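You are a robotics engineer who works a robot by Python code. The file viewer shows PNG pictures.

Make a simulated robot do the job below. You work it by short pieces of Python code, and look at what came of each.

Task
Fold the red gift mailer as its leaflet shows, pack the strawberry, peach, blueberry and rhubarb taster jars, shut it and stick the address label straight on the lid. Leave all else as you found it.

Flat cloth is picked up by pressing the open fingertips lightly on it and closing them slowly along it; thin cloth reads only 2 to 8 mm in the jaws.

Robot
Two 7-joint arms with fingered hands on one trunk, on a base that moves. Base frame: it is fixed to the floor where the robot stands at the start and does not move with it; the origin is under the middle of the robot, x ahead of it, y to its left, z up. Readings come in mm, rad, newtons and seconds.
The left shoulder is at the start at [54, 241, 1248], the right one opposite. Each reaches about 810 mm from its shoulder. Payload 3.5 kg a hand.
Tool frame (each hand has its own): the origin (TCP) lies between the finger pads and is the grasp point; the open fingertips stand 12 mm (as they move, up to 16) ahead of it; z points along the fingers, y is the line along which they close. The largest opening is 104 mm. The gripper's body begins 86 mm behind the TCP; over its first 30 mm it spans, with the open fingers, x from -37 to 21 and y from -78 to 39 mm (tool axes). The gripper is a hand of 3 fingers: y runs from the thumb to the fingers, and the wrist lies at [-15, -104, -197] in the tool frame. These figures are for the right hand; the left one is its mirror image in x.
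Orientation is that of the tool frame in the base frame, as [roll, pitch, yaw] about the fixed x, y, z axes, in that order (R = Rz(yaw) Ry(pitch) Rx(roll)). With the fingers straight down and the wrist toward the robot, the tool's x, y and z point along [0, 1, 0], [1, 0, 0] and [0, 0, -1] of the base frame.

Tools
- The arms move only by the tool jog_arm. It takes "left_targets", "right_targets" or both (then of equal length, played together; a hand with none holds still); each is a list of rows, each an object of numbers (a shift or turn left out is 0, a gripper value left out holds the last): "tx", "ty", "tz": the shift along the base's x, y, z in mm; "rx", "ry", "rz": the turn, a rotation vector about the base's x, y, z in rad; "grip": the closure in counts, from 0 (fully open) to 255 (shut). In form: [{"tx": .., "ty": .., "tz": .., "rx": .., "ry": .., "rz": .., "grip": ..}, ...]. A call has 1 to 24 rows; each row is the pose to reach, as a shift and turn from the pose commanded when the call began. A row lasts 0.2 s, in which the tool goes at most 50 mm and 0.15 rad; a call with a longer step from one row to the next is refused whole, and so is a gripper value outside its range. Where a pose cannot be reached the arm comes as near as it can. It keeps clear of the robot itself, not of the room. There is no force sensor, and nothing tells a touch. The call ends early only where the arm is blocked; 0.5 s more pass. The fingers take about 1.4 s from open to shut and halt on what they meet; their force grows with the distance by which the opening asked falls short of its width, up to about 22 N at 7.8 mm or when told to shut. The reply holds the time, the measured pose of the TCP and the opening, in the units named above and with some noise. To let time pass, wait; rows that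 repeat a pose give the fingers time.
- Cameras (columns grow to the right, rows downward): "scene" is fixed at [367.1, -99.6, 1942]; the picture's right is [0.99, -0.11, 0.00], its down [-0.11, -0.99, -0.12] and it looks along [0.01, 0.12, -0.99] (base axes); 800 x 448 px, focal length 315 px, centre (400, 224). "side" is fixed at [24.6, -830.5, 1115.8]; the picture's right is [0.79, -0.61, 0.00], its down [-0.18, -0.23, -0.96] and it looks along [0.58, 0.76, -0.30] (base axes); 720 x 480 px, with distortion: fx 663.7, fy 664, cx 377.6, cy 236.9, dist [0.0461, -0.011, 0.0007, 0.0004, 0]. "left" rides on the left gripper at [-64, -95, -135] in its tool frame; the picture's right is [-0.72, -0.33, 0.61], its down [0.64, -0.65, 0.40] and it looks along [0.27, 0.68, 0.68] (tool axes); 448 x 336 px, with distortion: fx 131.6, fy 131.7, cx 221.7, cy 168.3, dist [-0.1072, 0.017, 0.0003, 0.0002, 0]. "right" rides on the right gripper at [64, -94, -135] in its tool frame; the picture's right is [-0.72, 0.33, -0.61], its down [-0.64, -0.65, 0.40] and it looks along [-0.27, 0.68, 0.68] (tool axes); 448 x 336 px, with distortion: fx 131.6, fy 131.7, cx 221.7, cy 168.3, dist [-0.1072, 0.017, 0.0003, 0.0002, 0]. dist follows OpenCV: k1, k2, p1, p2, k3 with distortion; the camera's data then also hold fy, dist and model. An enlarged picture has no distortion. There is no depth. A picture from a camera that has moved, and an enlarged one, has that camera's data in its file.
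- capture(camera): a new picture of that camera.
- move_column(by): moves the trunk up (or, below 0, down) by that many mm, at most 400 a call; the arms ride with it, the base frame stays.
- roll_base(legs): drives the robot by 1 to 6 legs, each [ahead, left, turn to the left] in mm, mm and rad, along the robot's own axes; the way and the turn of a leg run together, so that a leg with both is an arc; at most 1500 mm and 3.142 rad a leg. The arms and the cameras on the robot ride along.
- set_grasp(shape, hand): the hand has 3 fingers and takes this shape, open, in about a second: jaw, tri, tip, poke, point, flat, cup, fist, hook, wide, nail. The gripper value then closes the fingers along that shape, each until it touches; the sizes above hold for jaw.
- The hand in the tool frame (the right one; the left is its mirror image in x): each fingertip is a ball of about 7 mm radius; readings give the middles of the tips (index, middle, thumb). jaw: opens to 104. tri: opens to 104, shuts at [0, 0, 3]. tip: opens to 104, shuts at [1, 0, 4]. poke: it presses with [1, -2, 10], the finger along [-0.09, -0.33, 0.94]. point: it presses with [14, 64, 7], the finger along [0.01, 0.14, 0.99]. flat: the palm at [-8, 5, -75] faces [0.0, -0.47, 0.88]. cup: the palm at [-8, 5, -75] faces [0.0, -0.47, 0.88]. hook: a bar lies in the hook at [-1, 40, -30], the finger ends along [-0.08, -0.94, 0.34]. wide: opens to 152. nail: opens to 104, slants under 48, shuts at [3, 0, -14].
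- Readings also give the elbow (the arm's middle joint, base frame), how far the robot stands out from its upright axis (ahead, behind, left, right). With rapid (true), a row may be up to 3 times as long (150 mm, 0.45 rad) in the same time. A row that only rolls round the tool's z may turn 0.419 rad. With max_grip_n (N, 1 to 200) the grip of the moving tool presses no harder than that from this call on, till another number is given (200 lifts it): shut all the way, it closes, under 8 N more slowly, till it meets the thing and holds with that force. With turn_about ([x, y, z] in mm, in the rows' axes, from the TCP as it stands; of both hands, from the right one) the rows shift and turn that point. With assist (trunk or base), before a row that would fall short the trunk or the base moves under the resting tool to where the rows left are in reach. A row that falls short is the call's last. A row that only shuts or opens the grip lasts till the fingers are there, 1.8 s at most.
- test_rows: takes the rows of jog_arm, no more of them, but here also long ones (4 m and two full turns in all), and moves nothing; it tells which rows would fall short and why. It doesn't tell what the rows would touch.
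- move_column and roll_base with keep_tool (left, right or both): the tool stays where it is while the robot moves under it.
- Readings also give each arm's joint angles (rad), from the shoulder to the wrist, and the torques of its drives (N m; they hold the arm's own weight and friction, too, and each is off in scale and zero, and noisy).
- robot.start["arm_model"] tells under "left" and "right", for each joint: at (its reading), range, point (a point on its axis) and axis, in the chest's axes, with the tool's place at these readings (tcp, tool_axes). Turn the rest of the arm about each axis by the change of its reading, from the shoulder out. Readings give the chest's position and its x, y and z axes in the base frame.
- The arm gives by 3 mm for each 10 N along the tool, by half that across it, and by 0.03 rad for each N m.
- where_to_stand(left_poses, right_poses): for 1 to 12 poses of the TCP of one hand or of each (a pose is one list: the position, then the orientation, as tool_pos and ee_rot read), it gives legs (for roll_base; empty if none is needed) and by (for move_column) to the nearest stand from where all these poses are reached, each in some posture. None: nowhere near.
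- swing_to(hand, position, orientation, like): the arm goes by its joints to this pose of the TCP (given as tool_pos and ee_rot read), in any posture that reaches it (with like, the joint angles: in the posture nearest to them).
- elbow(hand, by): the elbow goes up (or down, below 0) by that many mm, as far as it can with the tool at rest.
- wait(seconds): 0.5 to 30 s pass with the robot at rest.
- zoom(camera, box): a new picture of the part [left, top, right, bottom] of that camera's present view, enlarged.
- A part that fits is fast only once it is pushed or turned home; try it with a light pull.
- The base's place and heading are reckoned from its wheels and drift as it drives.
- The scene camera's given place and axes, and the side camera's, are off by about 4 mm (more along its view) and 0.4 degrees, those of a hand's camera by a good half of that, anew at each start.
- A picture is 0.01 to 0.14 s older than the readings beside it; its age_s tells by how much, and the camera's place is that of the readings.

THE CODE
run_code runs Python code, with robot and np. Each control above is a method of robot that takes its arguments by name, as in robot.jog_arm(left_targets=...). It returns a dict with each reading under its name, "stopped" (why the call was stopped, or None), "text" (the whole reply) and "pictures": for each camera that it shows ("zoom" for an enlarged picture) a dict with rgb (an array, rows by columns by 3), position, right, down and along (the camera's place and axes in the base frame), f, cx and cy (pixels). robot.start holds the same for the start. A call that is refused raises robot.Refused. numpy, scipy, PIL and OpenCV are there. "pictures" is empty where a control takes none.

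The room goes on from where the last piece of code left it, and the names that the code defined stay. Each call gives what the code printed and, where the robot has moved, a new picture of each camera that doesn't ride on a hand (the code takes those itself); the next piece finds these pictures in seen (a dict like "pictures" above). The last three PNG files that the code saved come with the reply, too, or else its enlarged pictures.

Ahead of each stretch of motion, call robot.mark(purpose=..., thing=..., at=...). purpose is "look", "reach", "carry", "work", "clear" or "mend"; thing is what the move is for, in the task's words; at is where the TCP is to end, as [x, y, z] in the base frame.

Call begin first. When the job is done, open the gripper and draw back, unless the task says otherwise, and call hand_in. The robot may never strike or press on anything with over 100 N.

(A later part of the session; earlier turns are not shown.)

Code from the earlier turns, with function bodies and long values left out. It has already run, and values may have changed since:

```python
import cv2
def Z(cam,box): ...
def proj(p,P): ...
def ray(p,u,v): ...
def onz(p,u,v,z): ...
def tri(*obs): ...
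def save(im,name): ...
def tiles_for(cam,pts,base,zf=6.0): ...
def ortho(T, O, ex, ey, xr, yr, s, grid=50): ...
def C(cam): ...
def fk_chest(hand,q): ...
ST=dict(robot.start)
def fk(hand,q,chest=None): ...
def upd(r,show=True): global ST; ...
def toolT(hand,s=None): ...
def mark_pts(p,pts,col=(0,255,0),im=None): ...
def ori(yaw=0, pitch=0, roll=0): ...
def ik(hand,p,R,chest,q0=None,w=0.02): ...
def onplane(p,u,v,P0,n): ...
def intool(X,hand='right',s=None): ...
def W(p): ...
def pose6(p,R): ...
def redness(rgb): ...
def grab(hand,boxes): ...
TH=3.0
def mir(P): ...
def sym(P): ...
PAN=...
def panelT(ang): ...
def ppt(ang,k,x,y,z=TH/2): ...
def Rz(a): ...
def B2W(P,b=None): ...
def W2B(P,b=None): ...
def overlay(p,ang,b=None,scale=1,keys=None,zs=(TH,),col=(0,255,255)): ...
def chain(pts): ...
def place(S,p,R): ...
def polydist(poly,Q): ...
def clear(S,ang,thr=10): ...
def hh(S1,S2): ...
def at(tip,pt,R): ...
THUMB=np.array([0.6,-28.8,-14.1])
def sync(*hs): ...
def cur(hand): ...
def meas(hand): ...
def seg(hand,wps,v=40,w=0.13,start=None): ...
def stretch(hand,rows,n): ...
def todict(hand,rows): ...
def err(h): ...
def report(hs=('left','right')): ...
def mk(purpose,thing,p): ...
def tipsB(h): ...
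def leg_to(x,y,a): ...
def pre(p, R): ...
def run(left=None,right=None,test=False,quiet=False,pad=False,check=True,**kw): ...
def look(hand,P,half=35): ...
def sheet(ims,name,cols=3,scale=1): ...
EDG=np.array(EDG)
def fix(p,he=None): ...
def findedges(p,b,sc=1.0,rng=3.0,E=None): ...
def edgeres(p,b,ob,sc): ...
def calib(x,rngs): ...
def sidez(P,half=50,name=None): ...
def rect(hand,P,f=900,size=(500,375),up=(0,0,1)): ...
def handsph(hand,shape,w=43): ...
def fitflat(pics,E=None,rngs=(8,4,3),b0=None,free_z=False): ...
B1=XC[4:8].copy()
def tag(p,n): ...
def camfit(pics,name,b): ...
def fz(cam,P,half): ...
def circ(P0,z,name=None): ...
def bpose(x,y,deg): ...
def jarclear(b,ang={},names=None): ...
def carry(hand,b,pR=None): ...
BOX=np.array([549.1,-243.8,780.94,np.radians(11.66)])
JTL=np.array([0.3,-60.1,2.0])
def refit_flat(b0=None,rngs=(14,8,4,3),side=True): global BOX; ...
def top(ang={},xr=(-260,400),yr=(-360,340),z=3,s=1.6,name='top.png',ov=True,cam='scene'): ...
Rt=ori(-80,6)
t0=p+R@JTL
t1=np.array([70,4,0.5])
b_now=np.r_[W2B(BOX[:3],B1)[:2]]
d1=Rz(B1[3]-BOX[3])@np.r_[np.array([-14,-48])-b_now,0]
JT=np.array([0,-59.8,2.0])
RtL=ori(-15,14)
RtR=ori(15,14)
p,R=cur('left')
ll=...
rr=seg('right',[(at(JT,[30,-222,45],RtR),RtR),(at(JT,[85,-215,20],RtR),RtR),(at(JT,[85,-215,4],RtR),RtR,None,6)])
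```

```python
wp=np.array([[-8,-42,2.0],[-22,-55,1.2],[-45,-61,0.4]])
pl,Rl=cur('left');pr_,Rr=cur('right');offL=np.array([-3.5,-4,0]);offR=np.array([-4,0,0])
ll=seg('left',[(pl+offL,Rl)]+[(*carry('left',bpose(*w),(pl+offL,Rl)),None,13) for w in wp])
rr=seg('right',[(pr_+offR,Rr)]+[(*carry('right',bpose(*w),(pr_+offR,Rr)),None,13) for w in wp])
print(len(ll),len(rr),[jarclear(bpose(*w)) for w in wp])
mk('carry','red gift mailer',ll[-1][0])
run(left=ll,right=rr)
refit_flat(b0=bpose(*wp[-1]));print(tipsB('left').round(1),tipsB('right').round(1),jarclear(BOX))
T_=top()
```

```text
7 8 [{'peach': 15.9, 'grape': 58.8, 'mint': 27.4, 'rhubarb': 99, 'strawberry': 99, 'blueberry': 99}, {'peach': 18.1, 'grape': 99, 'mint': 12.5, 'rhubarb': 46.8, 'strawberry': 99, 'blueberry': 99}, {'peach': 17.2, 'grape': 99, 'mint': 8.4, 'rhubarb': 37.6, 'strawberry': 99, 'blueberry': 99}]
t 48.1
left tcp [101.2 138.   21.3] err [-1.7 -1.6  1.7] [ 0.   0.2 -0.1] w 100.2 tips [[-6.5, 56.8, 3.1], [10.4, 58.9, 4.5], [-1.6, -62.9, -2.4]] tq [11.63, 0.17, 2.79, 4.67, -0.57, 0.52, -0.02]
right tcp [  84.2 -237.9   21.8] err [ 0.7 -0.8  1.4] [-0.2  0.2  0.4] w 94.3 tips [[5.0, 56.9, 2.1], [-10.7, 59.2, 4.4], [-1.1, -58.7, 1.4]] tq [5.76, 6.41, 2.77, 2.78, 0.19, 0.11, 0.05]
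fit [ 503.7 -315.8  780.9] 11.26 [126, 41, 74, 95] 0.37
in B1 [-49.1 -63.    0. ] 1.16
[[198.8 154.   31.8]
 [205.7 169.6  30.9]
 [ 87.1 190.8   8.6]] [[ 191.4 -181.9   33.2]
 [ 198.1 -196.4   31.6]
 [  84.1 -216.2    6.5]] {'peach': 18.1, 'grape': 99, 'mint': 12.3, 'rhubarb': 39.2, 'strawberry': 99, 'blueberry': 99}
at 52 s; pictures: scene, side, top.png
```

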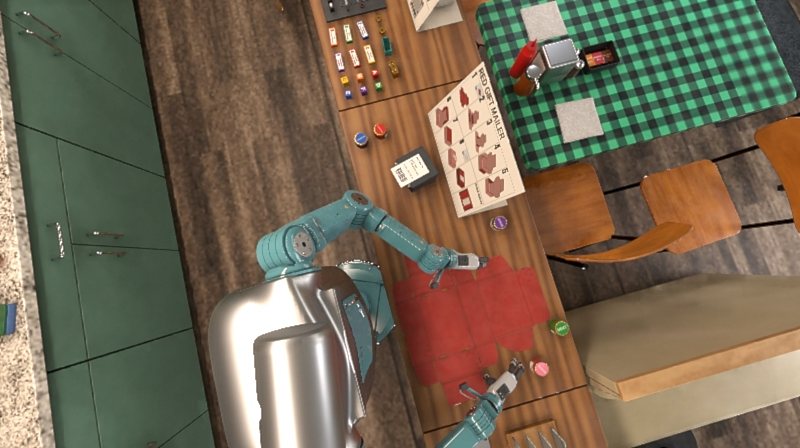

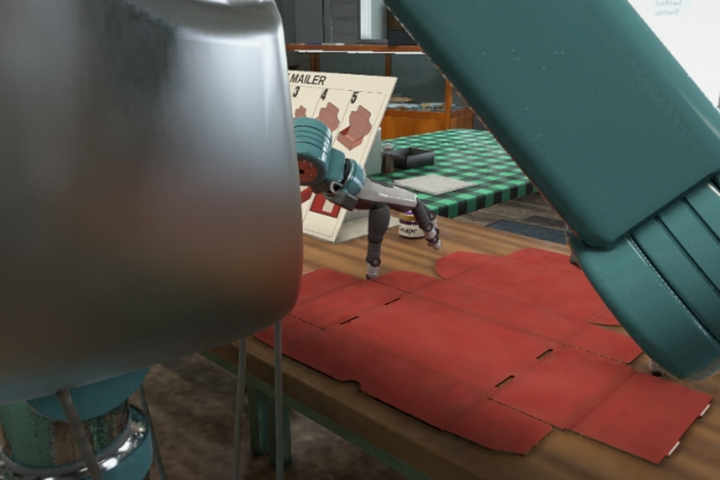

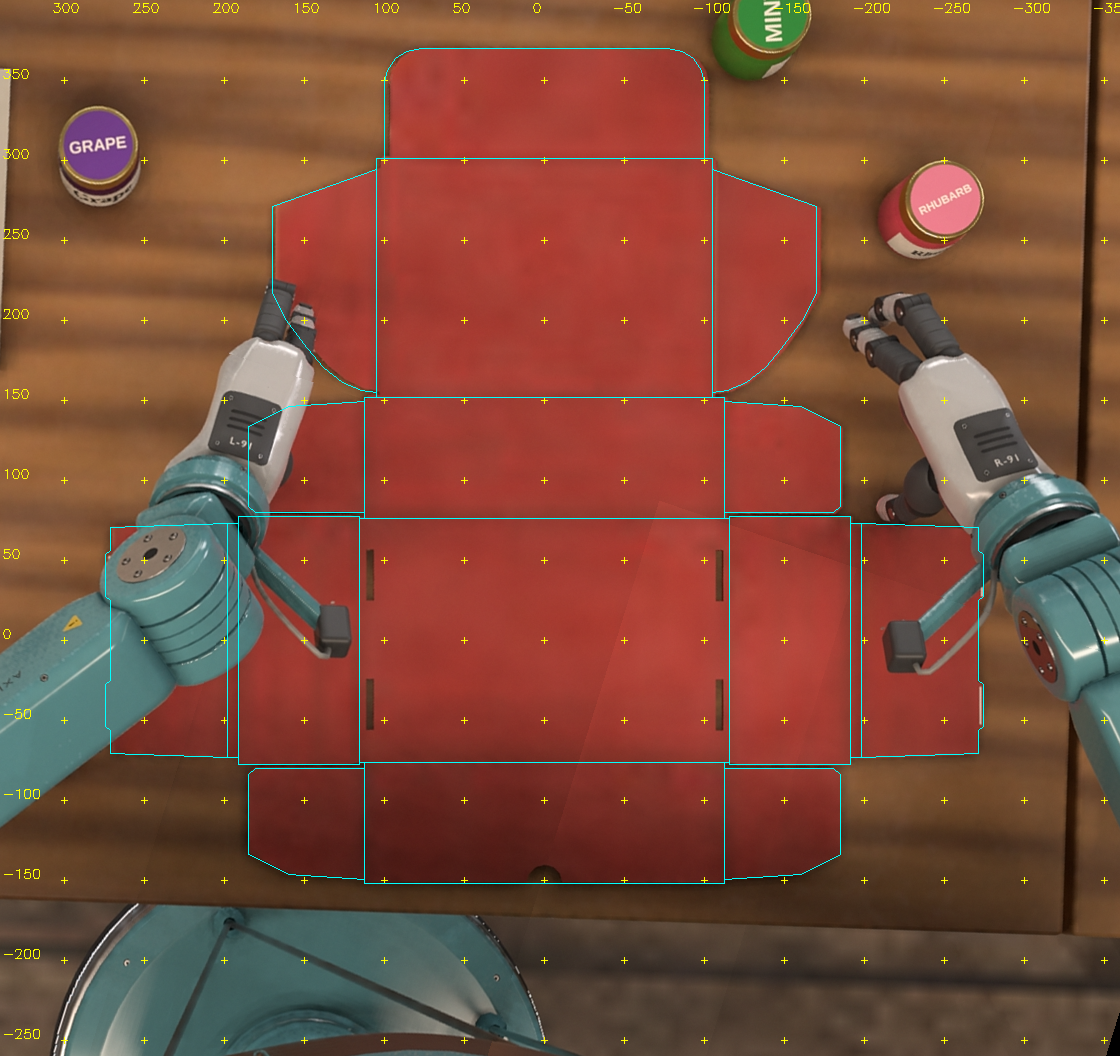

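```python
t=B2W([-555,-40,0],B1);leg=leg_to(t[0],t[1],ST['robot x, y, heading'][2]);print(leg)
mk('carry','red gift mailer',cur('left')[0])
r=upd(robot.roll_base(legs=[leg],keep_tool='both'));print([l for l in r['text'].split('\n') if not l.startswith(('left_','right_'))]);report()
refit_flat();print(tipsB('left').round(1),tipsB('right').round(1))
sheet([mark_pts(overlay(rect('left',[85,192,5],1000),{}),B2W(tipsB('left'))) if 0 else overlay(rect('left',[85,192,5],900),{}),overlay(rect('right',[80,-215,5],900),{})],'a.png',2)
```

```text
[-130.96594251013212, -75.73038852081315, 0.0]
t 56.6 stopped None
['t: 56.6', 'trunk travel left (down, up): [-344.0, 410.0]', 'robot x, y, heading: [-0.4, -380.9, 0.172]', 'stands out: [726.0, 240.0, 402.0, 406.0]', 'chest position: [32.2, -374.5, 1251.5]', 'chest axes: [[0.9812, 0.1681, -0.0945], [-0.1689, 0.9856, -0.0002], [0.0931, 0.0161, 0.9955]]']
left tcp [147.8 175.3  21.2] err [-0.7 -1.8  1.6] [-0.   0.3 -0.1] w 98.8 tips [[-6.5, 56.8, 3.1], [10.4, 58.9, 4.5], [0.4, -59.0, -0.3]] tq [16.39, 0.34, 2.56, 3.14, -0.19, 0.52, -0.01]
right tcp [ 138.7 -199.4   23.1] err [0.7 0.5 2.7] [-0.2  0.2 -0.2] w 92.9 tips [[5.0, 56.9, 2.1], [-10.7, 59.2, 4.4], [-0.3, -56.2, 1.8]] tq [11.09, 1.76, 2.27, 2.75, 0.0, 0.22, 0.04]
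fit [ 503.  -317.5  780.9] 11.39 [143, 44, 70, 102] 0.43
in B1 [-50.  -64.6   0. ] 1.3
[[201.1 154.9  31.6]
 [208.1 170.5  30.7]
 [ 94.1 192.6   7.5]] [[ 192.1 -180.    34.5]
 [ 198.6 -194.5   32.9]
 [  86.6 -211.5    8. ]]
at 57 s; pictures: scene, side, a.png
```

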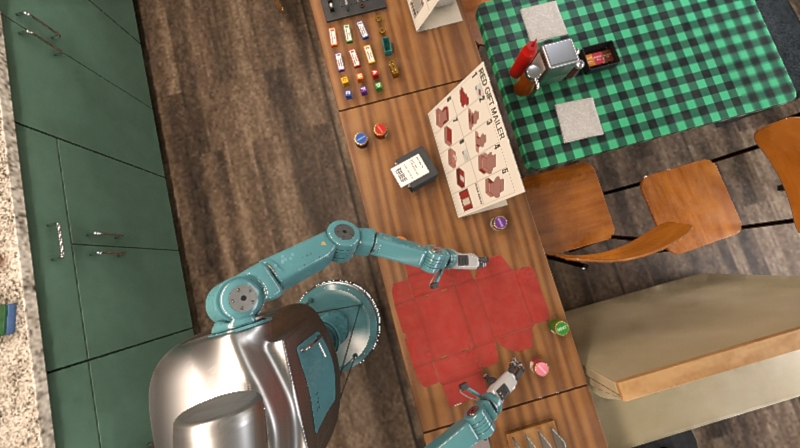

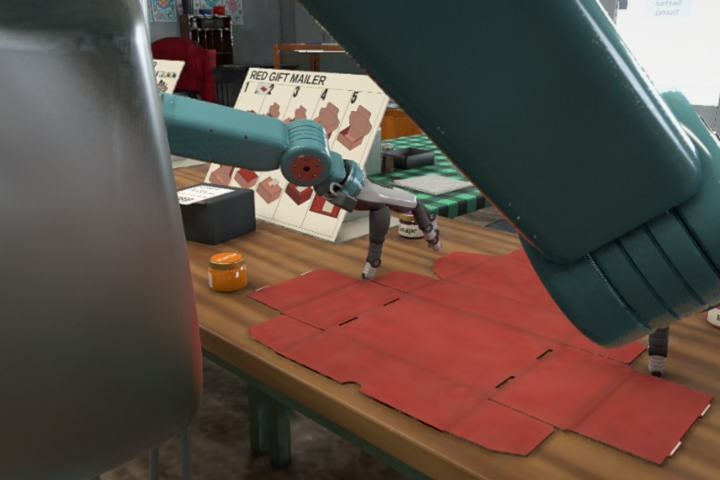

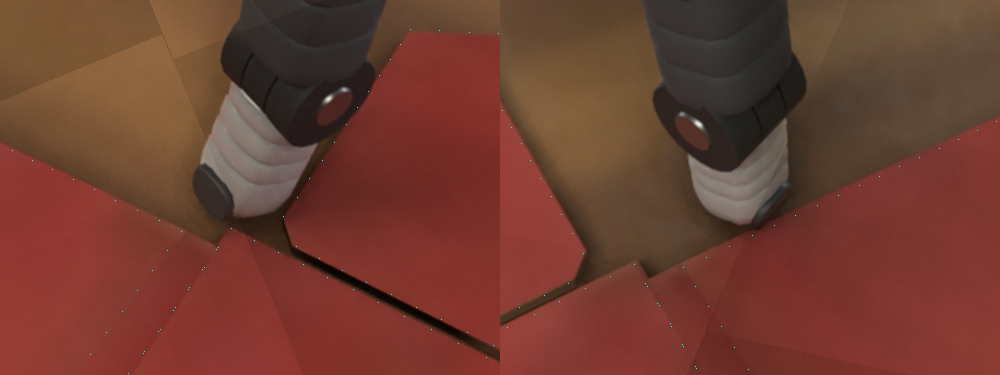

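```python
pl,Rl=cur('left');pr_,Rr=cur('right');bt=bpose(-102,-64,-0.6)
ll=seg('left',[(*carry('left',bt,(pl+[-3,0,0],Rl)),None,13)]);rr=seg('right',[(*carry('right',bt,(pr_+[0,0,-0.5],Rr)),None,13)])
mk('carry','red gift mailer',ll[-1][0])
run(left=ll,right=rr)
refit_flat(b0=bt);print(jarclear(BOX))
T_=top(xr=(-220,120))
```

```text
t 59.8
left tcp [100.  175.4  21.1] err [-0.7  0.3  1.5] [ 0.1  0.4 -0. ] w 98.6 tips [[-6.5, 56.8, 3.1], [10.4, 58.9, 4.5], [0.6, -58.4, 1.0]] tq [14.63, 0.71, 3.2, 4.03, -0.38, 0.6, 0.05]
right tcp [  81.  -201.2   22.1] err [1.2 0.3 2.2] [-0.2  0.2 -0. ] w 103.1 tips [[5.0, 56.9, 2.1], [-10.7, 59.2, 4.4], [0.4, -59.8, 0.7]] tq [10.56, 3.14, 2.98, 4.28, 0.19, 0.58, 0.1]
fit [ 452.6 -327.2  780.9] 8.76 [138, 45, 75, 30] 0.42
in B1 [-101.3  -65.4    0. ] -1.33
{'peach': 17.2, 'grape': 99, 'mint': 44.5, 'rhubarb': 48.7, 'strawberry': 99, 'blueberry': 99}
at 60 s; pictures: scene, side, top.png
```

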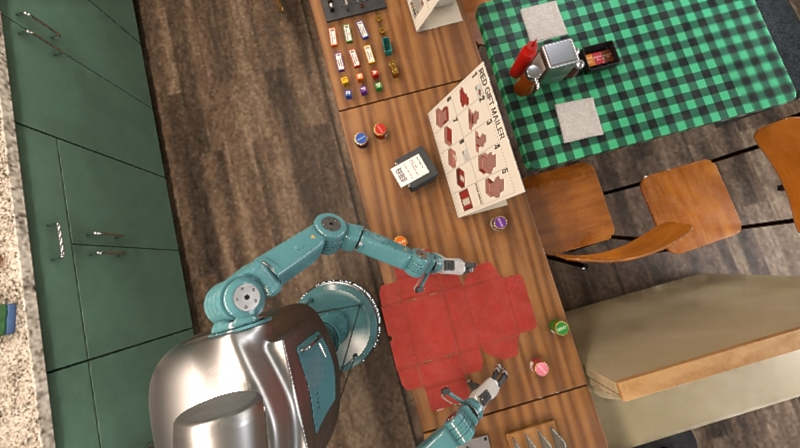

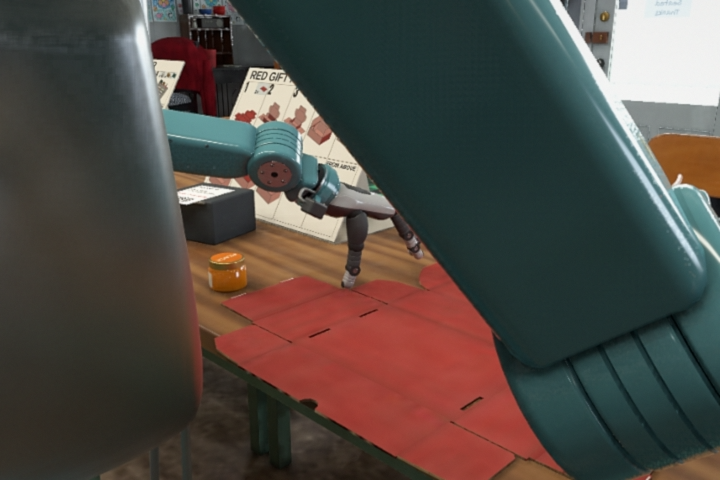

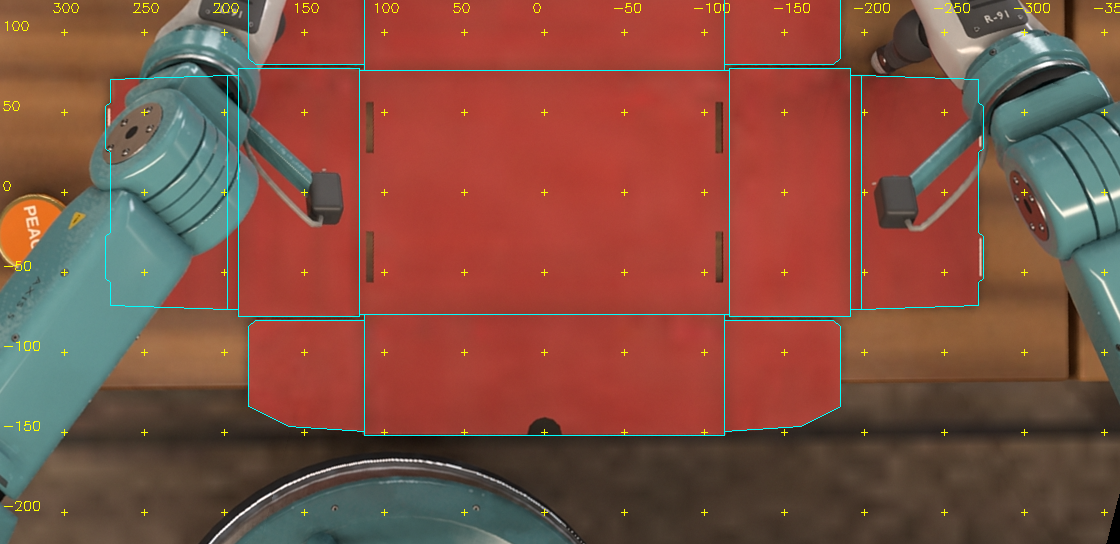

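```python
RLh=ori(-75,1);RF=ori(35,27)
pl,Rl=cur('left');pr_,Rr=cur('right')
ll=seg('left',[(pl+[3,0,22],Rl),([45,60,40],ori(-65,4)),([25,40,20],RLh),([25,40,7.5],RLh,None,5)])
rr=seg('right',[(pr_+[3,0,25],Rr),([-20,-160,75],ori(25,20)),(at(THUMB,[-150,-110,45],RF),RF)])
mk('reach','front wall of the red gift mailer',rr[-1][0])
run(left=ll,right=rr)
upd(robot.set_grasp(shape='nail',hand='right'))
rr=seg('right',[(at(THUMB,[-172,-103,30],RF),RF,150,8),(at(THUMB,[-172,-100,-12],RF),RF,150,12)])
run(right=rr)
print(tipsB('left').round(1),tipsB('right').round(1))
sheet([overlay(rect('right',[-150,-80,0],700),{}),overlay(rect('left',[-150,-80,0],700),{})],'a.png',2)
```

```text
t 63.7
left tcp [25.2 37.3 12.3] err [ 0.2 -2.7  4.8] [-0.4 -0.3 -0.3] w 97.0 tips [[-6.5, 56.8, 3.1], [10.4, 58.9, 4.5], [0.6, -60.0, 0.7]] tq [13.78, -0.15, 2.31, 1.35, -0.22, 0.21, -0.02]
right tcp [-122.6  -93.    45.9] err [ 0.8 -0.9  0.3] [ 0.1  0.5 -0.1] w 98.2 tips [[5.0, 56.9, 2.1], [-10.7, 59.2, 4.4], [0.4, -59.8, 0.7]] tq [1.58, 3.21, 1.44, 5.27, 0.03, 0.74, 0.1]
t 64.7 stopped None
t 67.0
right tcp [-144.4  -82.3   -8.9] err [ 1.  -0.2  2.5] [ 0.2  0.4 -0.1] w 43.0 tips [[0.6, 28.5, -14.0], [-9.0, -3.8, -47.1], [1.5, -29.2, -15.1]] tq [0.94, 1.94, 0.72, 5.19, 0.07, 0.68, 0.1]
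[[ 33.6 -19.7  10.4]
 [ 51.  -17.3   8.8]
 [ 11.   91.2   9.7]] [[-128.9  -71.    16.4]
 [-159.3 -104.    31.3]
 [-172.2  -99.9   -8.6]]
at 70 s; pictures: scene, side, a.png
```

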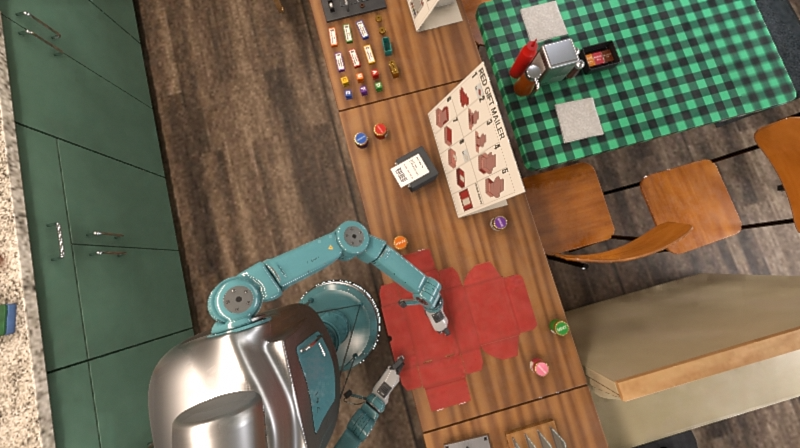

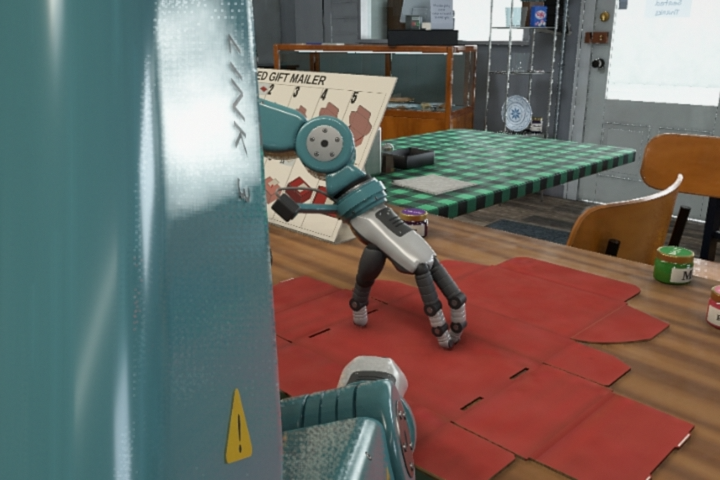

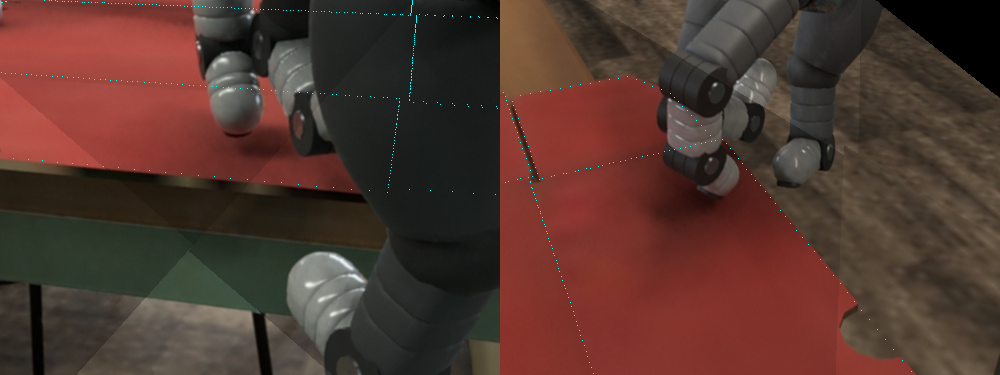

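```python
def arcF(th,rho,off=8.5):
    t=np.radians(th);return np.array([-76.5-rho*np.cos(t)-off*np.sin(t),0,1.5+rho*np.sin(t)-off*np.cos(t)])
ZB=np.array([0,0,-2.0])
wps=[(at(THUMB,[-146,-82,-13],RF),RF,None,11)]
for th_,rho,yaw,pit in[(8,69,35,27),(20,68,35,27),(35,66,33,25),(50,64,30,22),(65,63,26,18),(80,62,22,14),(95,62,18,10),(105,62,15,8),(115,62,12,6)]:
    R=ori(yaw,pit);wps.append((at(THUMB,arcF(th_,rho)+[0,-82,0]+ZB,R),R))
    print(th_,clear(place(handsph('right','nail'),wps[-1][0]-ZB,R),{'F':th_},2),hh(place(handsph('left','jaw',104),*meas('left')),place(handsph('right','nail'),wps[-1][0],R)))
rr=seg('right',wps[:5])
mk('work','front wall of the red gift mailer',wps[-1][0])
run(right=rr);print(tipsB('right').round(1))
sheet([overlay(rect('right',[-110,0,30],400),{'F':50}),overlay(rect('left',[-110,-80,30],600),{'F':50})],'a.png',2)
```

```text
8 [('thumb', 'table', -11.4), ('thumb', 'F', -0.9)] (109, 'index', 'index')
20 [('thumb', 'F', -0.9)] (104, 'index', 'index')
35 [('thumb', 'F', -0.9)] (94, 'index', 'index')
50 [('thumb', 'F', -1.0)] (81, 'index', 'index')
65 [('thumb', 'F', -1.0)] (67, 'index', 'index')
80 [('thumb', 'F', -1.0)] (53, 'index', 'index')
95 [('thumb', 'F', -1.0)] (41, 'index', 'index')
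105 [('thumb', 'F', -1.0)] (35, 'index', 'index')
115 [('thumb', 'F', -1.1)] (31, 'index', 'index')
t 72.0
right tcp [-96.1 -68.1  42. ] err [ 0.  -1.6  1.2] [-0.1  0.  -0.3] w 42.4 tips [[0.6, 28.5, -14.0], [-9.0, -3.8, -47.1], [1.1, -30.5, -15.1]] tq [4.17, -0.28, 1.82, 7.19, -0.23, 1.65, 0.16]
[[ -78.   -57.1   65.6]
 [-110.   -86.3   84.2]
 [-126.2  -84.    44.6]]
at 75 s; pictures: scene, side, a.png
```

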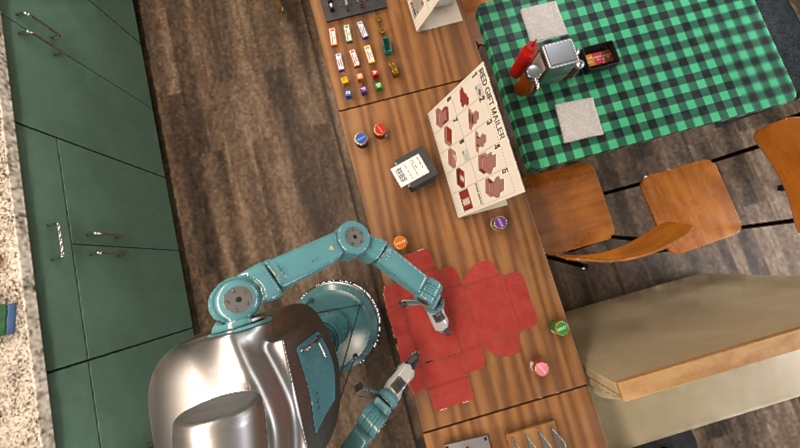

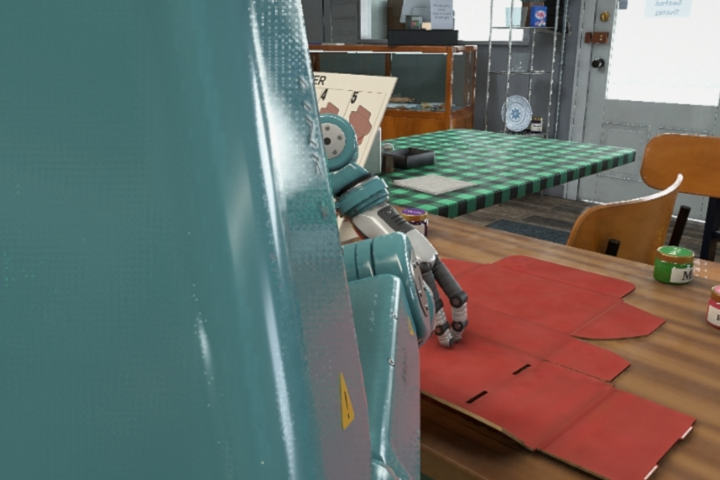

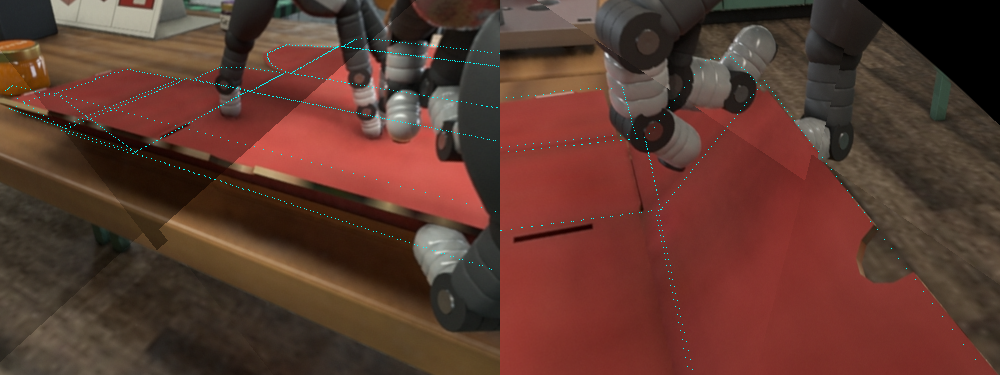

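```python
report();print(tipsB('left').round(1))
a=fz('side',[0,-170,10],150);b=rect('right',[-100,-20,30],500,size=(720,480));c=rect('left',[-100,-100,30],600,size=(720,480))
sheet([overlay(a,{}),b,c,overlay(fz('scene',[-60,0,10],80),{})],'a.png',2)
```

```text
left tcp [28.  36.7 14.4] err [ 3.  -3.3  6.9] [ 0.5 -0.   0.1] w 92.5 tips [[-6.5, 56.8, 3.1], [11.0, 59.9, 2.6], [0.0, -54.3, 1.5]] tq [8.93, 0.12, 0.69, 0.9, 0.17, -0.63, -0.06]
right tcp [-96.1 -68.1  42. ] err [ 0.  -1.6  1.2] [-0.1  0.  -0.3] w 42.4 tips [[0.6, 28.5, -14.0], [-9.0, -3.8, -47.1], [1.1, -30.5, -15.1]] tq [4.17, -0.28, 1.82, 7.19, -0.23, 1.65, 0.16]
[[ 36.5 -19.9  11.8]
 [ 54.2 -18.3  12.4]
 [ 13.9  89.1  12.3]]
at 79 s; pictures: a.png
```

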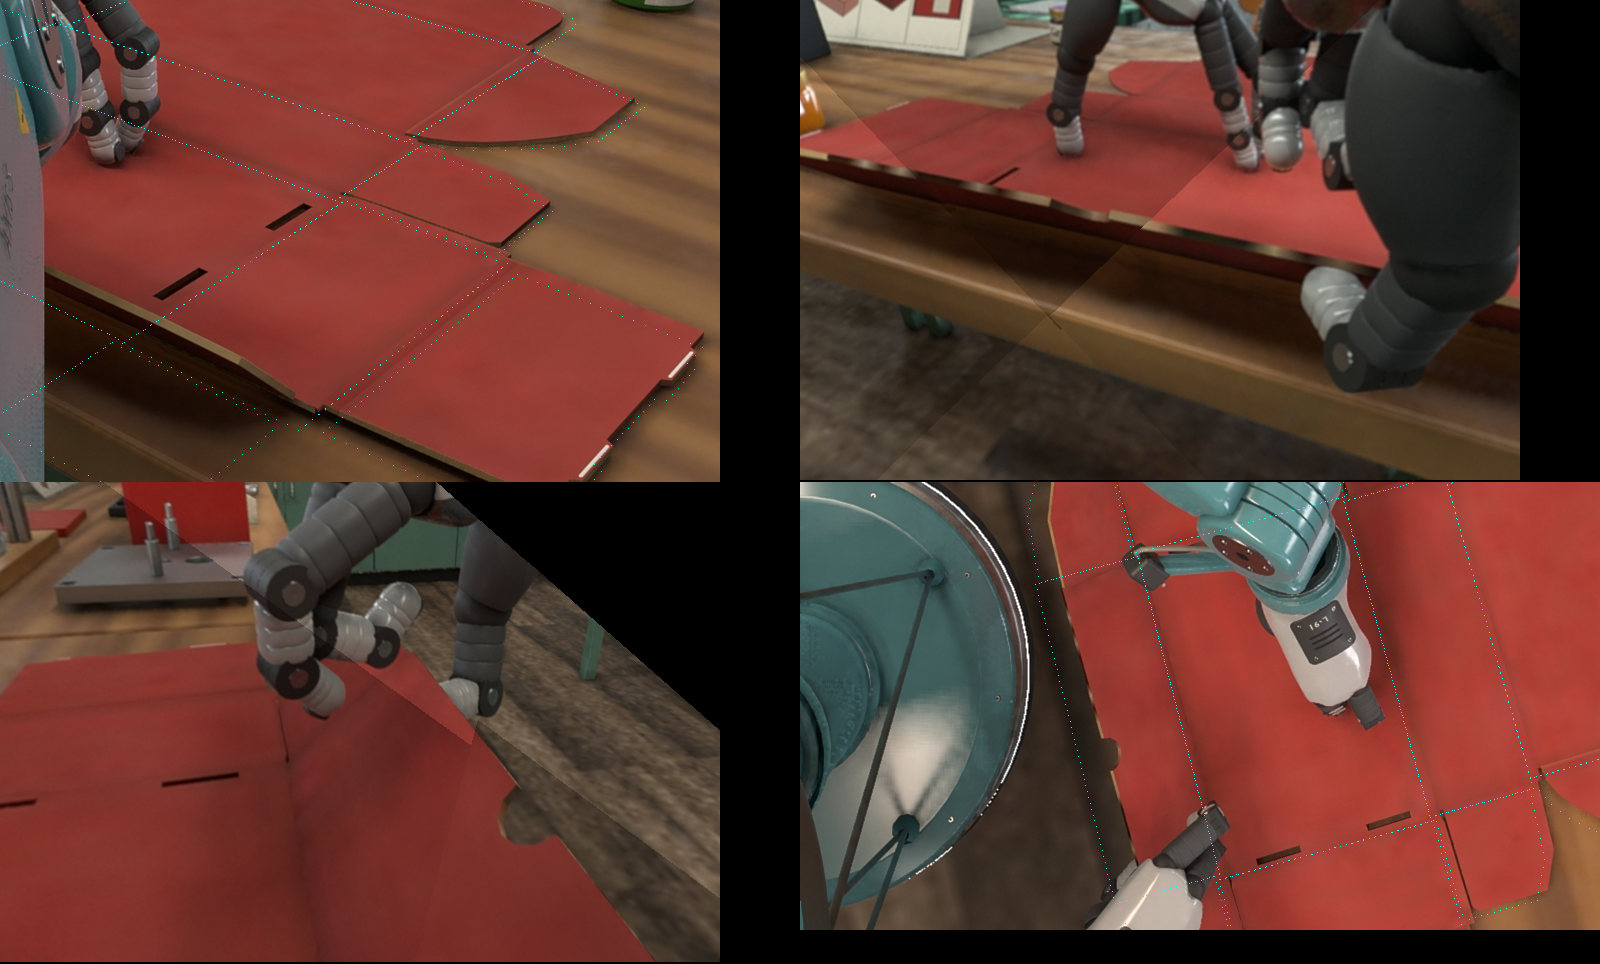

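```python
wps=[]
for th_,rho,yaw,pit,y,dz in[(60,62,27,19,-78,6),(75,61,23,15,-72,3),(90,61,18,10,-66,1)]:
    R=ori(yaw,pit);wps.append((at(THUMB,arcF(th_,rho)+[4,y,dz]+ZB,R),R))
mk('work','front wall of the red gift mailer',wps[-1][0])
run(right=seg('right',wps));report(['left']);print(tipsB('right').round(1),tipsB('left').round(1))
a=fz('side',[0,-170,10],150);b=rect('right',[-80,20,30],450,size=(720,480));c=rect('left',[-60,-100,30],600,size=(720,480))
sheet([overlay(a,{'F':90}),overlay(b,{'F':90}),overlay(c,{'F':90}),overlay(fz('scene',[-30,0,10],80),{'F':90})],'a.png',2)
```

```text
t 80.8
right tcp [-52.6 -58.   54.3] err [-1.1 -1.   1.6] [-0.1 -0.1  0. ] w 42.9 tips [[0.6, 28.5, -14.0], [-9.0, -3.8, -47.1], [2.4, -29.8, -15.0]] tq [6.59, -2.22, 0.89, 6.01, -0.31, 1.37, 0.2]
left tcp [27.  36.6 12.2] err [ 2.  -3.4  4.7] [-0.2 -0.3  0.1] w 90.5 tips [[-6.5, 56.8, 3.1], [12.0, 58.2, 4.0], [-3.4, -54.4, 1.1]] tq [10.38, -0.41, 1.48, 1.93, 0.48, -0.66, 0.0]
[[-28.4 -49.5  73. ]
 [-61.2 -70.2 100. ]
 [-83.7 -65.6  63.8]] [[ 35.5 -20.   10.3]
 [ 53.8 -16.6   9.5]
 [  9.5  88.2   9.9]]
at 84 s; pictures: scene, side, a.png
```

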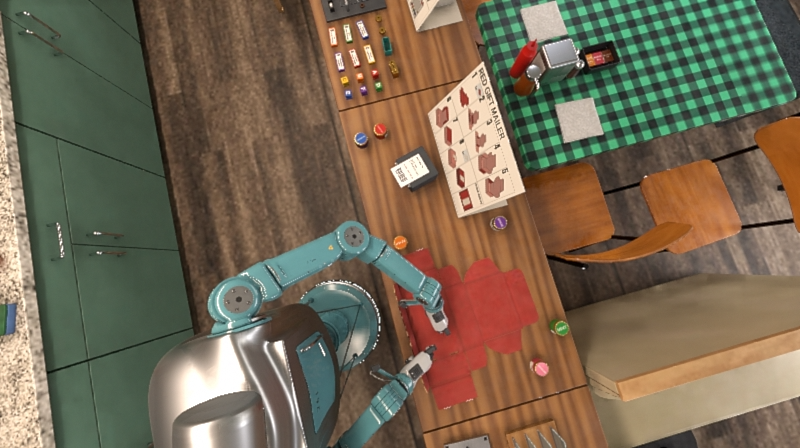

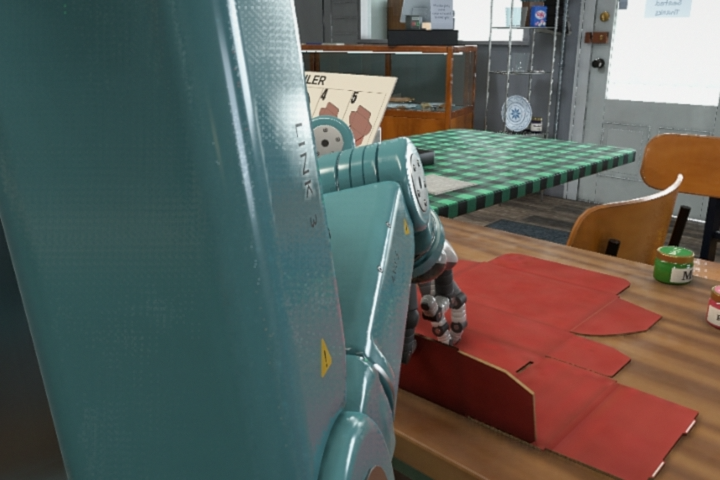

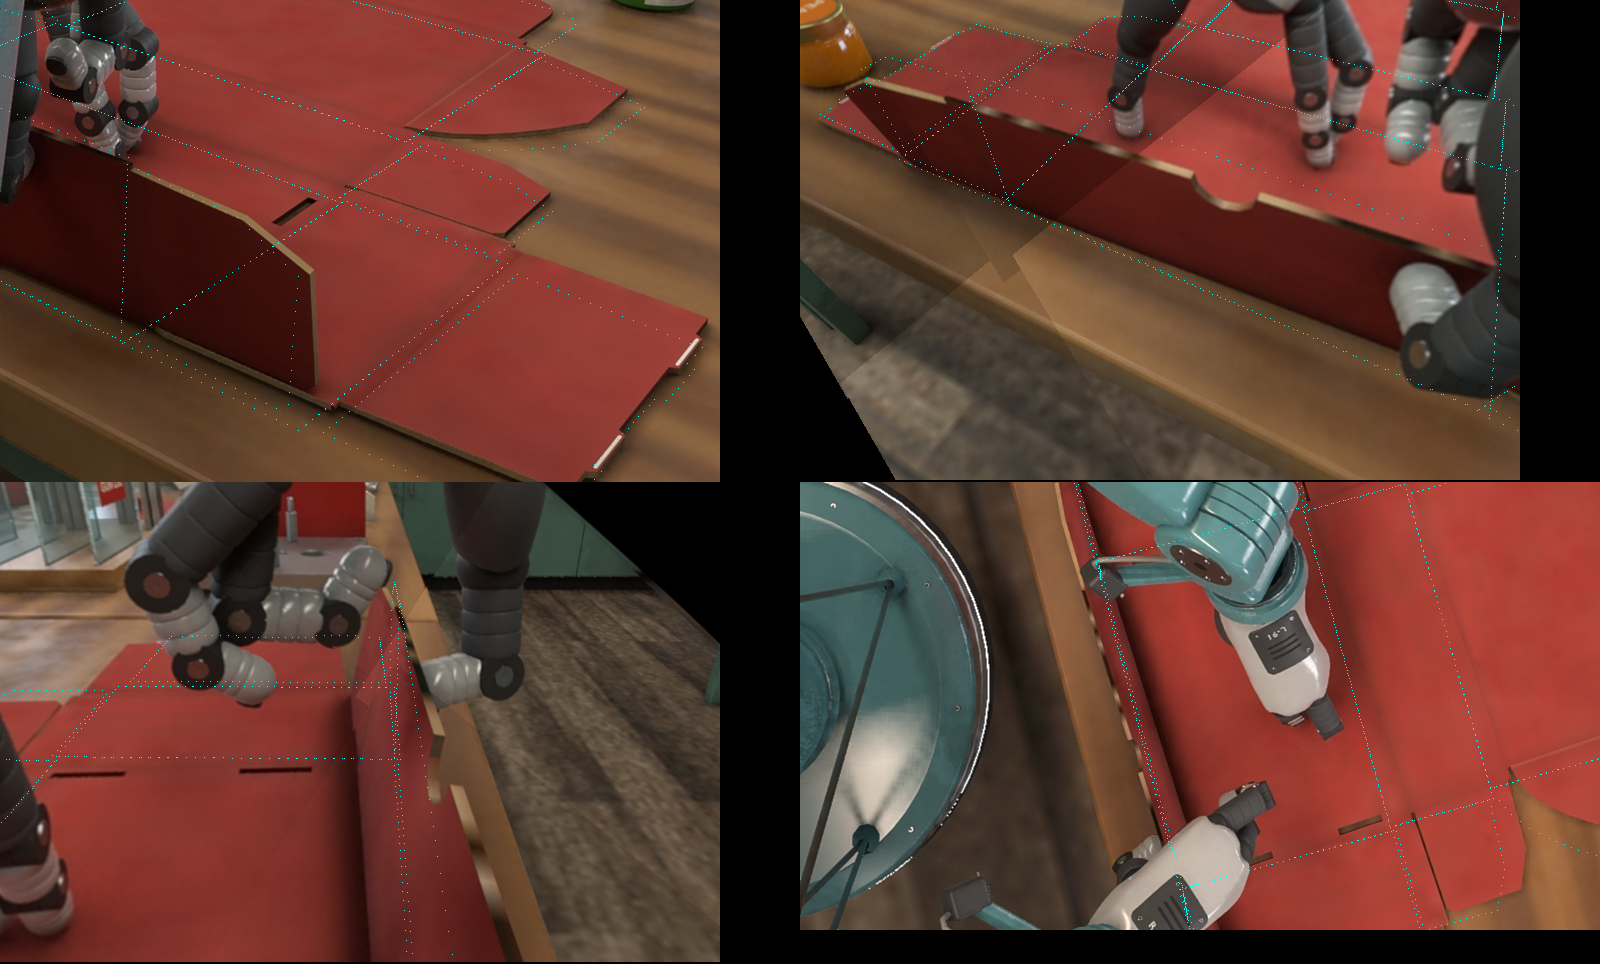

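```python
EALL=EDG.copy();EDG=EALL[EALL[:,0]>-77]
refit_flat(b0=np.r_[B2W([7,2,0]),BOX[3]+np.radians(2)],rngs=(10,6,3));print(tipsB('right').round(1),tipsB('left').round(1),jarclear(BOX))
pl,Rl=cur('left');ll=seg('left',[(pl+[0,0,-2],Rl)])
wps=[]
for th_,rho,yaw,pit,y in[(95,62,14,10,-66),(108,62,10,8,-66),(120,62,5,6,-66),(130,62,0,5,-66)]:
    R=ori(yaw,pit);wps.append((at(THUMB,arcF(th_,rho)+[2,y,0]+ZB,R),R))
    print(th_,clear(place(handsph('right','nail'),wps[-1][0]-ZB,R),{'F':th_},2),hh(place(handsph('left','jaw',104),*meas('left')),place(handsph('right','nail'),wps[-1][0],R)))
mk('work','front wall of the red gift mailer',wps[-1][0])
run(left=ll,right=seg('right',wps),pad=True);print(tipsB('right').round(1),tipsB('left').round(1))
refit_flat(rngs=(12,6,3))
a=fz('side',[0,-170,10],150);b=rect('right',[-60,20,30],450,size=(720,480));c=rect('left',[-60,-100,30],600,size=(720,480))
A={'F':115}
sheet([overlay(a,A),overlay(b,A),overlay(c,A),overlay(fz('scene',[-30,0,10],80),A)],'a.png',2)
```

```text
fit [ 462.7 -324.4  780.9] 11.93 [97, 37, 59, 89] 0.26
in B1 [-90.9 -64.4   0. ] 1.83
[[-41.6 -48.5  73. ]
 [-75.5 -67.3 100. ]
 [-97.7 -61.5  63.8]] [[ 23.9 -22.6  10.3]
 [ 42.3 -20.1   9.5]
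 [  3.9  86.9   9.9]] {'peach': 18.3, 'grape': 99, 'mint': 41.7, 'rhubarb': 49.5, 'strawberry': 99, 'blueberry': 99}
95 [('thumb', 'F', -3.0)] (24, 'index', 'index')
108 [('thumb', 'F', -2.9)] (19, 'index', 'index')
120 [('thumb', 'F', -2.8)] (20, 'index', 'index')
130 [('thumb', 'F', -2.6)] (24, 'index', 'index')
t 88.5
left tcp [18.1 34.7 13.3] err [ 1.4 -3.3  7.8] [-0.2 -0.2  0.1] w 91.9 tips [[-6.5, 56.8, 3.1], [10.7, 58.8, 4.0], [-0.7, -56.1, 2.5]] tq [10.18, 0.91, 1.12, 0.85, -0.15, -0.53, -0.13]
right tcp [-11.7 -65.7  43.3] err [-0.4  0.9  2.3] [-0.1  0.  -0.2] w 42.9 tips [[0.6, 28.5, -14.0], [-9.0, -3.8, -47.1], [2.7, -28.7, -14.9]] tq [7.59, -1.02, 2.28, 4.42, -0.85, 0.8, 0.08]
[[ 15.5 -65.1  59.7]
 [-19.6 -74.5  89.9]
 [-41.5 -62.8  55.6]] [[ 23.5 -22.3  11.4]
 [ 40.8 -20.7  10.6]
 [  5.8  89.3   9.5]]
fit [ 466.9 -324.4  780.9] 13.46 [90, 34, 58, 74] 0.2
in B1 [-86.8 -65.    0. ] 3.37
at 94 s; pictures: scene, side, a.png
```

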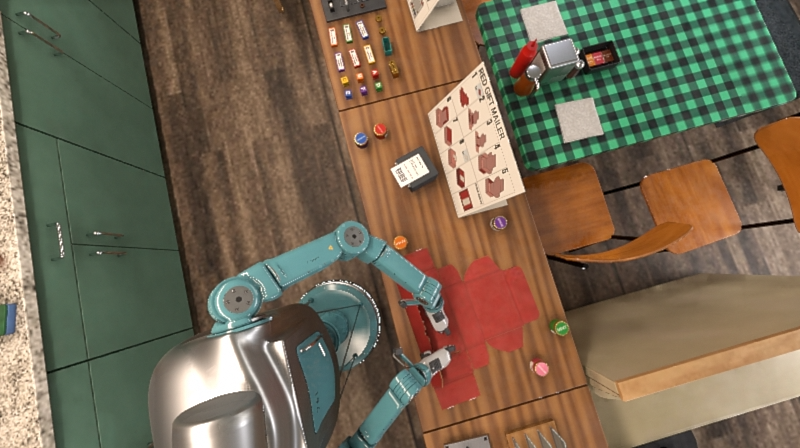

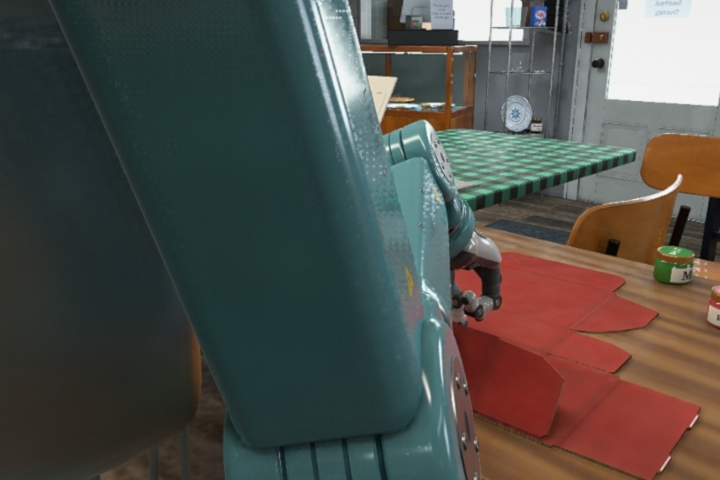

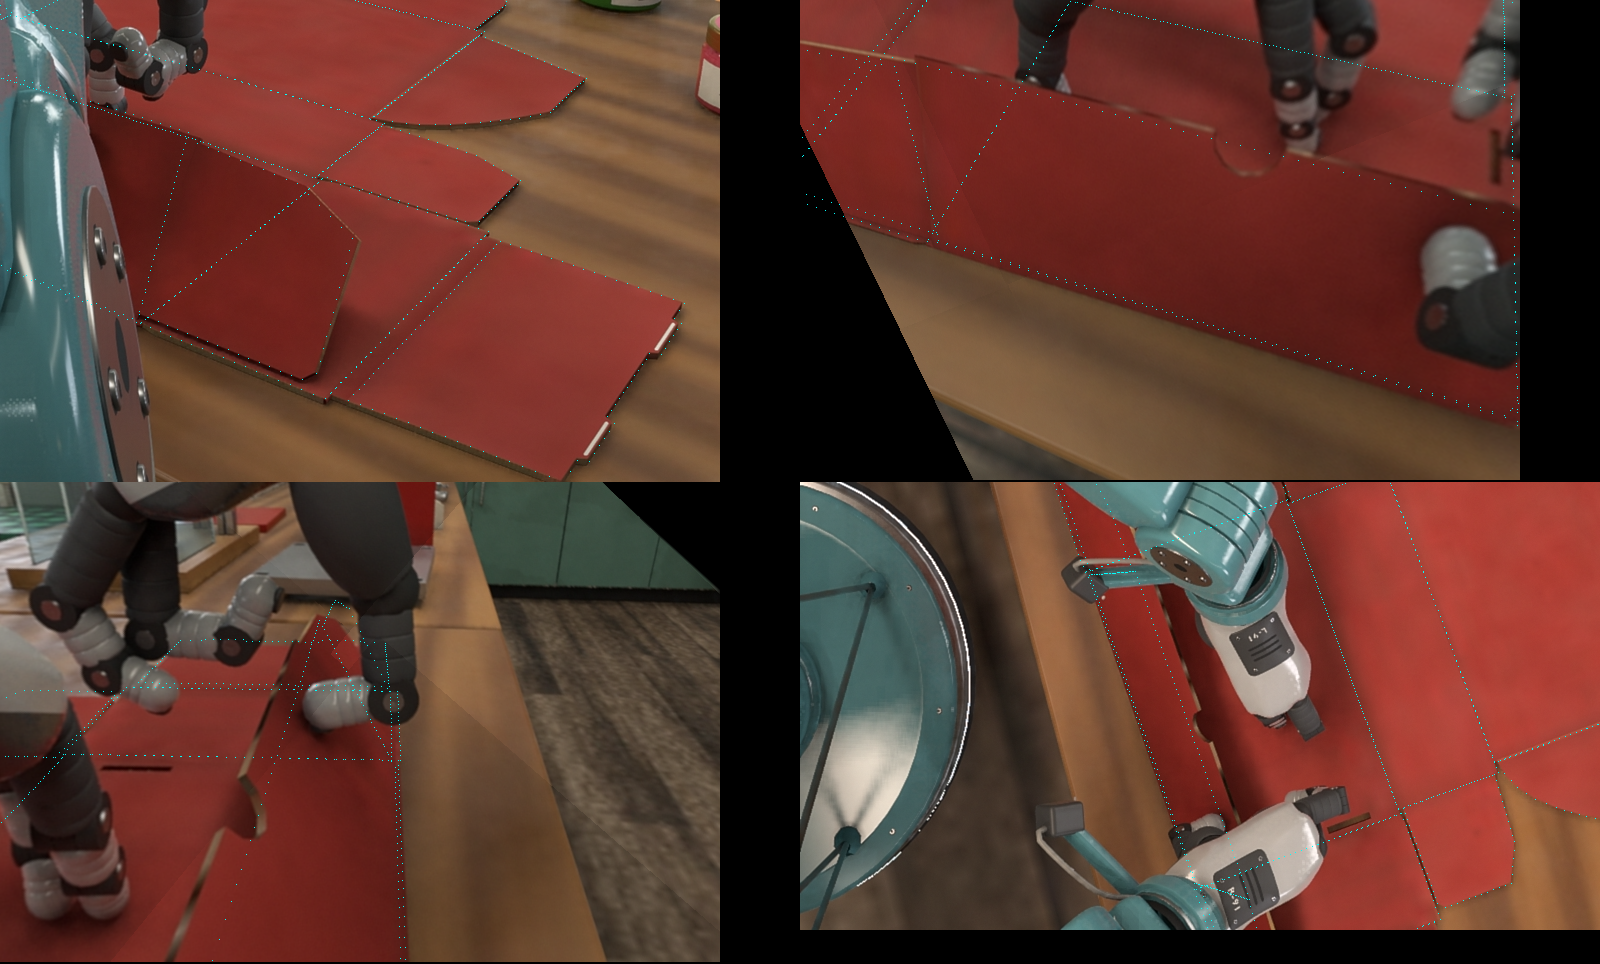

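```python
def samples(ang,keys,step=5):
    T=panelT(ang);P=[];D=[]
    for k in keys:
        par,h,a,poly=PAN[k];R,t=T[k];Q=np.array(poly,float)
        hinges=[(h,a)] if h else []
        hinges+=[(v[1],v[2]) for kk,v in PAN.items() if v[0]==k]
        for A_,B_ in zip(Q,np.roll(Q,-1,0)):
            L=np.linalg.norm(B_-A_)
            if L<8: continue
            if any(abs(np.cross(np.r_[aa,0],np.r_[A_-hh_,0])[2])<0.5 and abs(np.cross(np.r_[aa,0],np.r_[B_-hh_,0])[2])<0.5 for hh_,aa in hinges): continue
            for u in np.arange(3,L-2,step):
                for z in(0.4,TH):
                    P.append(R@np.r_[A_+(B_-A_)*u/L,z]+t);D.append(R@np.r_[(B_-A_)/L,0])
    return np.array(P),np.array(D)
def visible(P,o,ang):
    ok=np.ones(len(P),bool)
    for k,(R,t) in panelT(ang).items():
        a=(P-t)@R;b=(o-t)@R;s=(TH/2-a[:,2])/(b[2]-a[:,2]+1e-9);X=a+(b-a)*s[:,None]
        ok&=~((s>0)&(s<1)&(np.linalg.norm(X-a,axis=1)>7)&(polydist(PAN[k][3],X[:,:2])==0))
    return ok
def gradim(p,sig):
    key='g%.1f'%sig
    if key not in p:
        g=cv2.GaussianBlur(np.sqrt(p['rgb'].astype(np.float32)+10),(0,0),sig)
        p[key]=np.dstack([cv2.Sobel(g,cv2.CV_32F,1,0),cv2.Sobel(g,cv2.CV_32F,0,1)])*sig
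    return p[key]
def score(pics,ang,b,keys,sig,vis=None):
    P,D=samples(ang,keys);tot=0
    for i,p in enumerate(pics):
        o=W2B(p['position'],b);Pw=B2W(P,b);q=proj(p,Pw);t=proj(p,B2W(P+D,b))-q;t/=np.linalg.norm(t,axis=1)[:,None]+1e-9
        h,w=p['rgb'].shape[:2];m=(q[:,0]>1)&(q[:,1]>1)&(q[:,0]<w-2)&(q[:,1]<h-2)&((Pw-p['position'])@p['along']>20)
        if vis is not None: m&=vis[i]
        if not m.any(): continue
        G=gradim(p,sig);x=q[m,0].astype(np.float32)[None];y=q[m,1].astype(np.float32)[None]
        gx=cv2.remap(np.ascontiguousarray(G[...,:3]),x,y,cv2.INTER_LINEAR)[0];gy=cv2.remap(np.ascontiguousarray(G[...,3:]),x,y,cv2.INTER_LINEAR)[0]
        gn=np.linalg.norm(gx*(-t[m,1:2])+gy*t[m,0:1],axis=1);gt=np.linalg.norm(gx*t[m,0:1]+gy*t[m,1:2],axis=1)
        tot+=np.tanh(np.maximum(0,gn-1.5*gt)/2.0).sum()
    return tot
def scan(pics,ang,k,lo,hi,keys=None,step=1.0,sig=1.2):
    keys=keys or [k];out=[]
    for v in np.arange(lo,hi+1e-6,step):
        a=dict(ang);a[k]=v;P,_=samples(a,keys);vis=[visible(P,W2B(p['position']),a) for p in pics];out.append((score(pics,a,BOX,keys,sig,vis),v))
    out=np.array(out);i=out[:,0].argmax();print(k,'best',out[i,1],'score',out[i,0].round(1),'median',np.median(out[:,0]).round(1));return float(out[i,1])
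scan([a,b,c],{},'F',100,135,['F','eFl','eFr'])
wps=[]
for th_,rho in[(110,62),(90,62),(72,62)]:
    R=ori(0,5);wps.append((at(THUMB,arcF(th_,rho)+[0,-64,0]+ZB,R),R))
mk('work','front wall of the red gift mailer',wps[-1][0])
run(right=seg('right',wps));print(tipsB('right').round(1))
refit_flat(rngs=(6,3))
a=fz('side',[0,-170,10],150);b=rect('right',[-60,20,30],450,size=(720,480));c=rect('left',[-60,-100,30],600,size=(720,480));d=fz('scene',[-30,0,10],80)
A={'F':scan([a,b,c,d],{},'F',50,125,['F','eFl','eFr'])}
sheet([overlay(a,A),overlay(b,A),overlay(c,A),overlay(d,A)],'a.png',2)
```

```text
F best 123.0 score 207.2 median 71.9
t 95.3
right tcp [-73.7 -64.5  47.2] err [0.1 0.1 2.9] [-0.2  0.1 -0.6] w 42.9 tips [[0.6, 28.5, -14.0], [-9.0, -3.8, -47.1], [0.7, -28.9, -14.7]] tq [5.54, -0.83, 1.12, 4.48, -0.15, 0.27, 0.02]
[[ -46.5  -64.1   63.5]
 [ -81.6  -73.3   93.8]
 [-103.8  -63.5   59.3]]
fit [ 466.9 -324.3  780.9] 13.47 [100, 46, 59, 90] 0.24
in B1 [-86.7 -65.    0. ] 3.37
F best 83.0 score 265.0 median 105.4
at 100 s; pictures: scene, side, a.png
```

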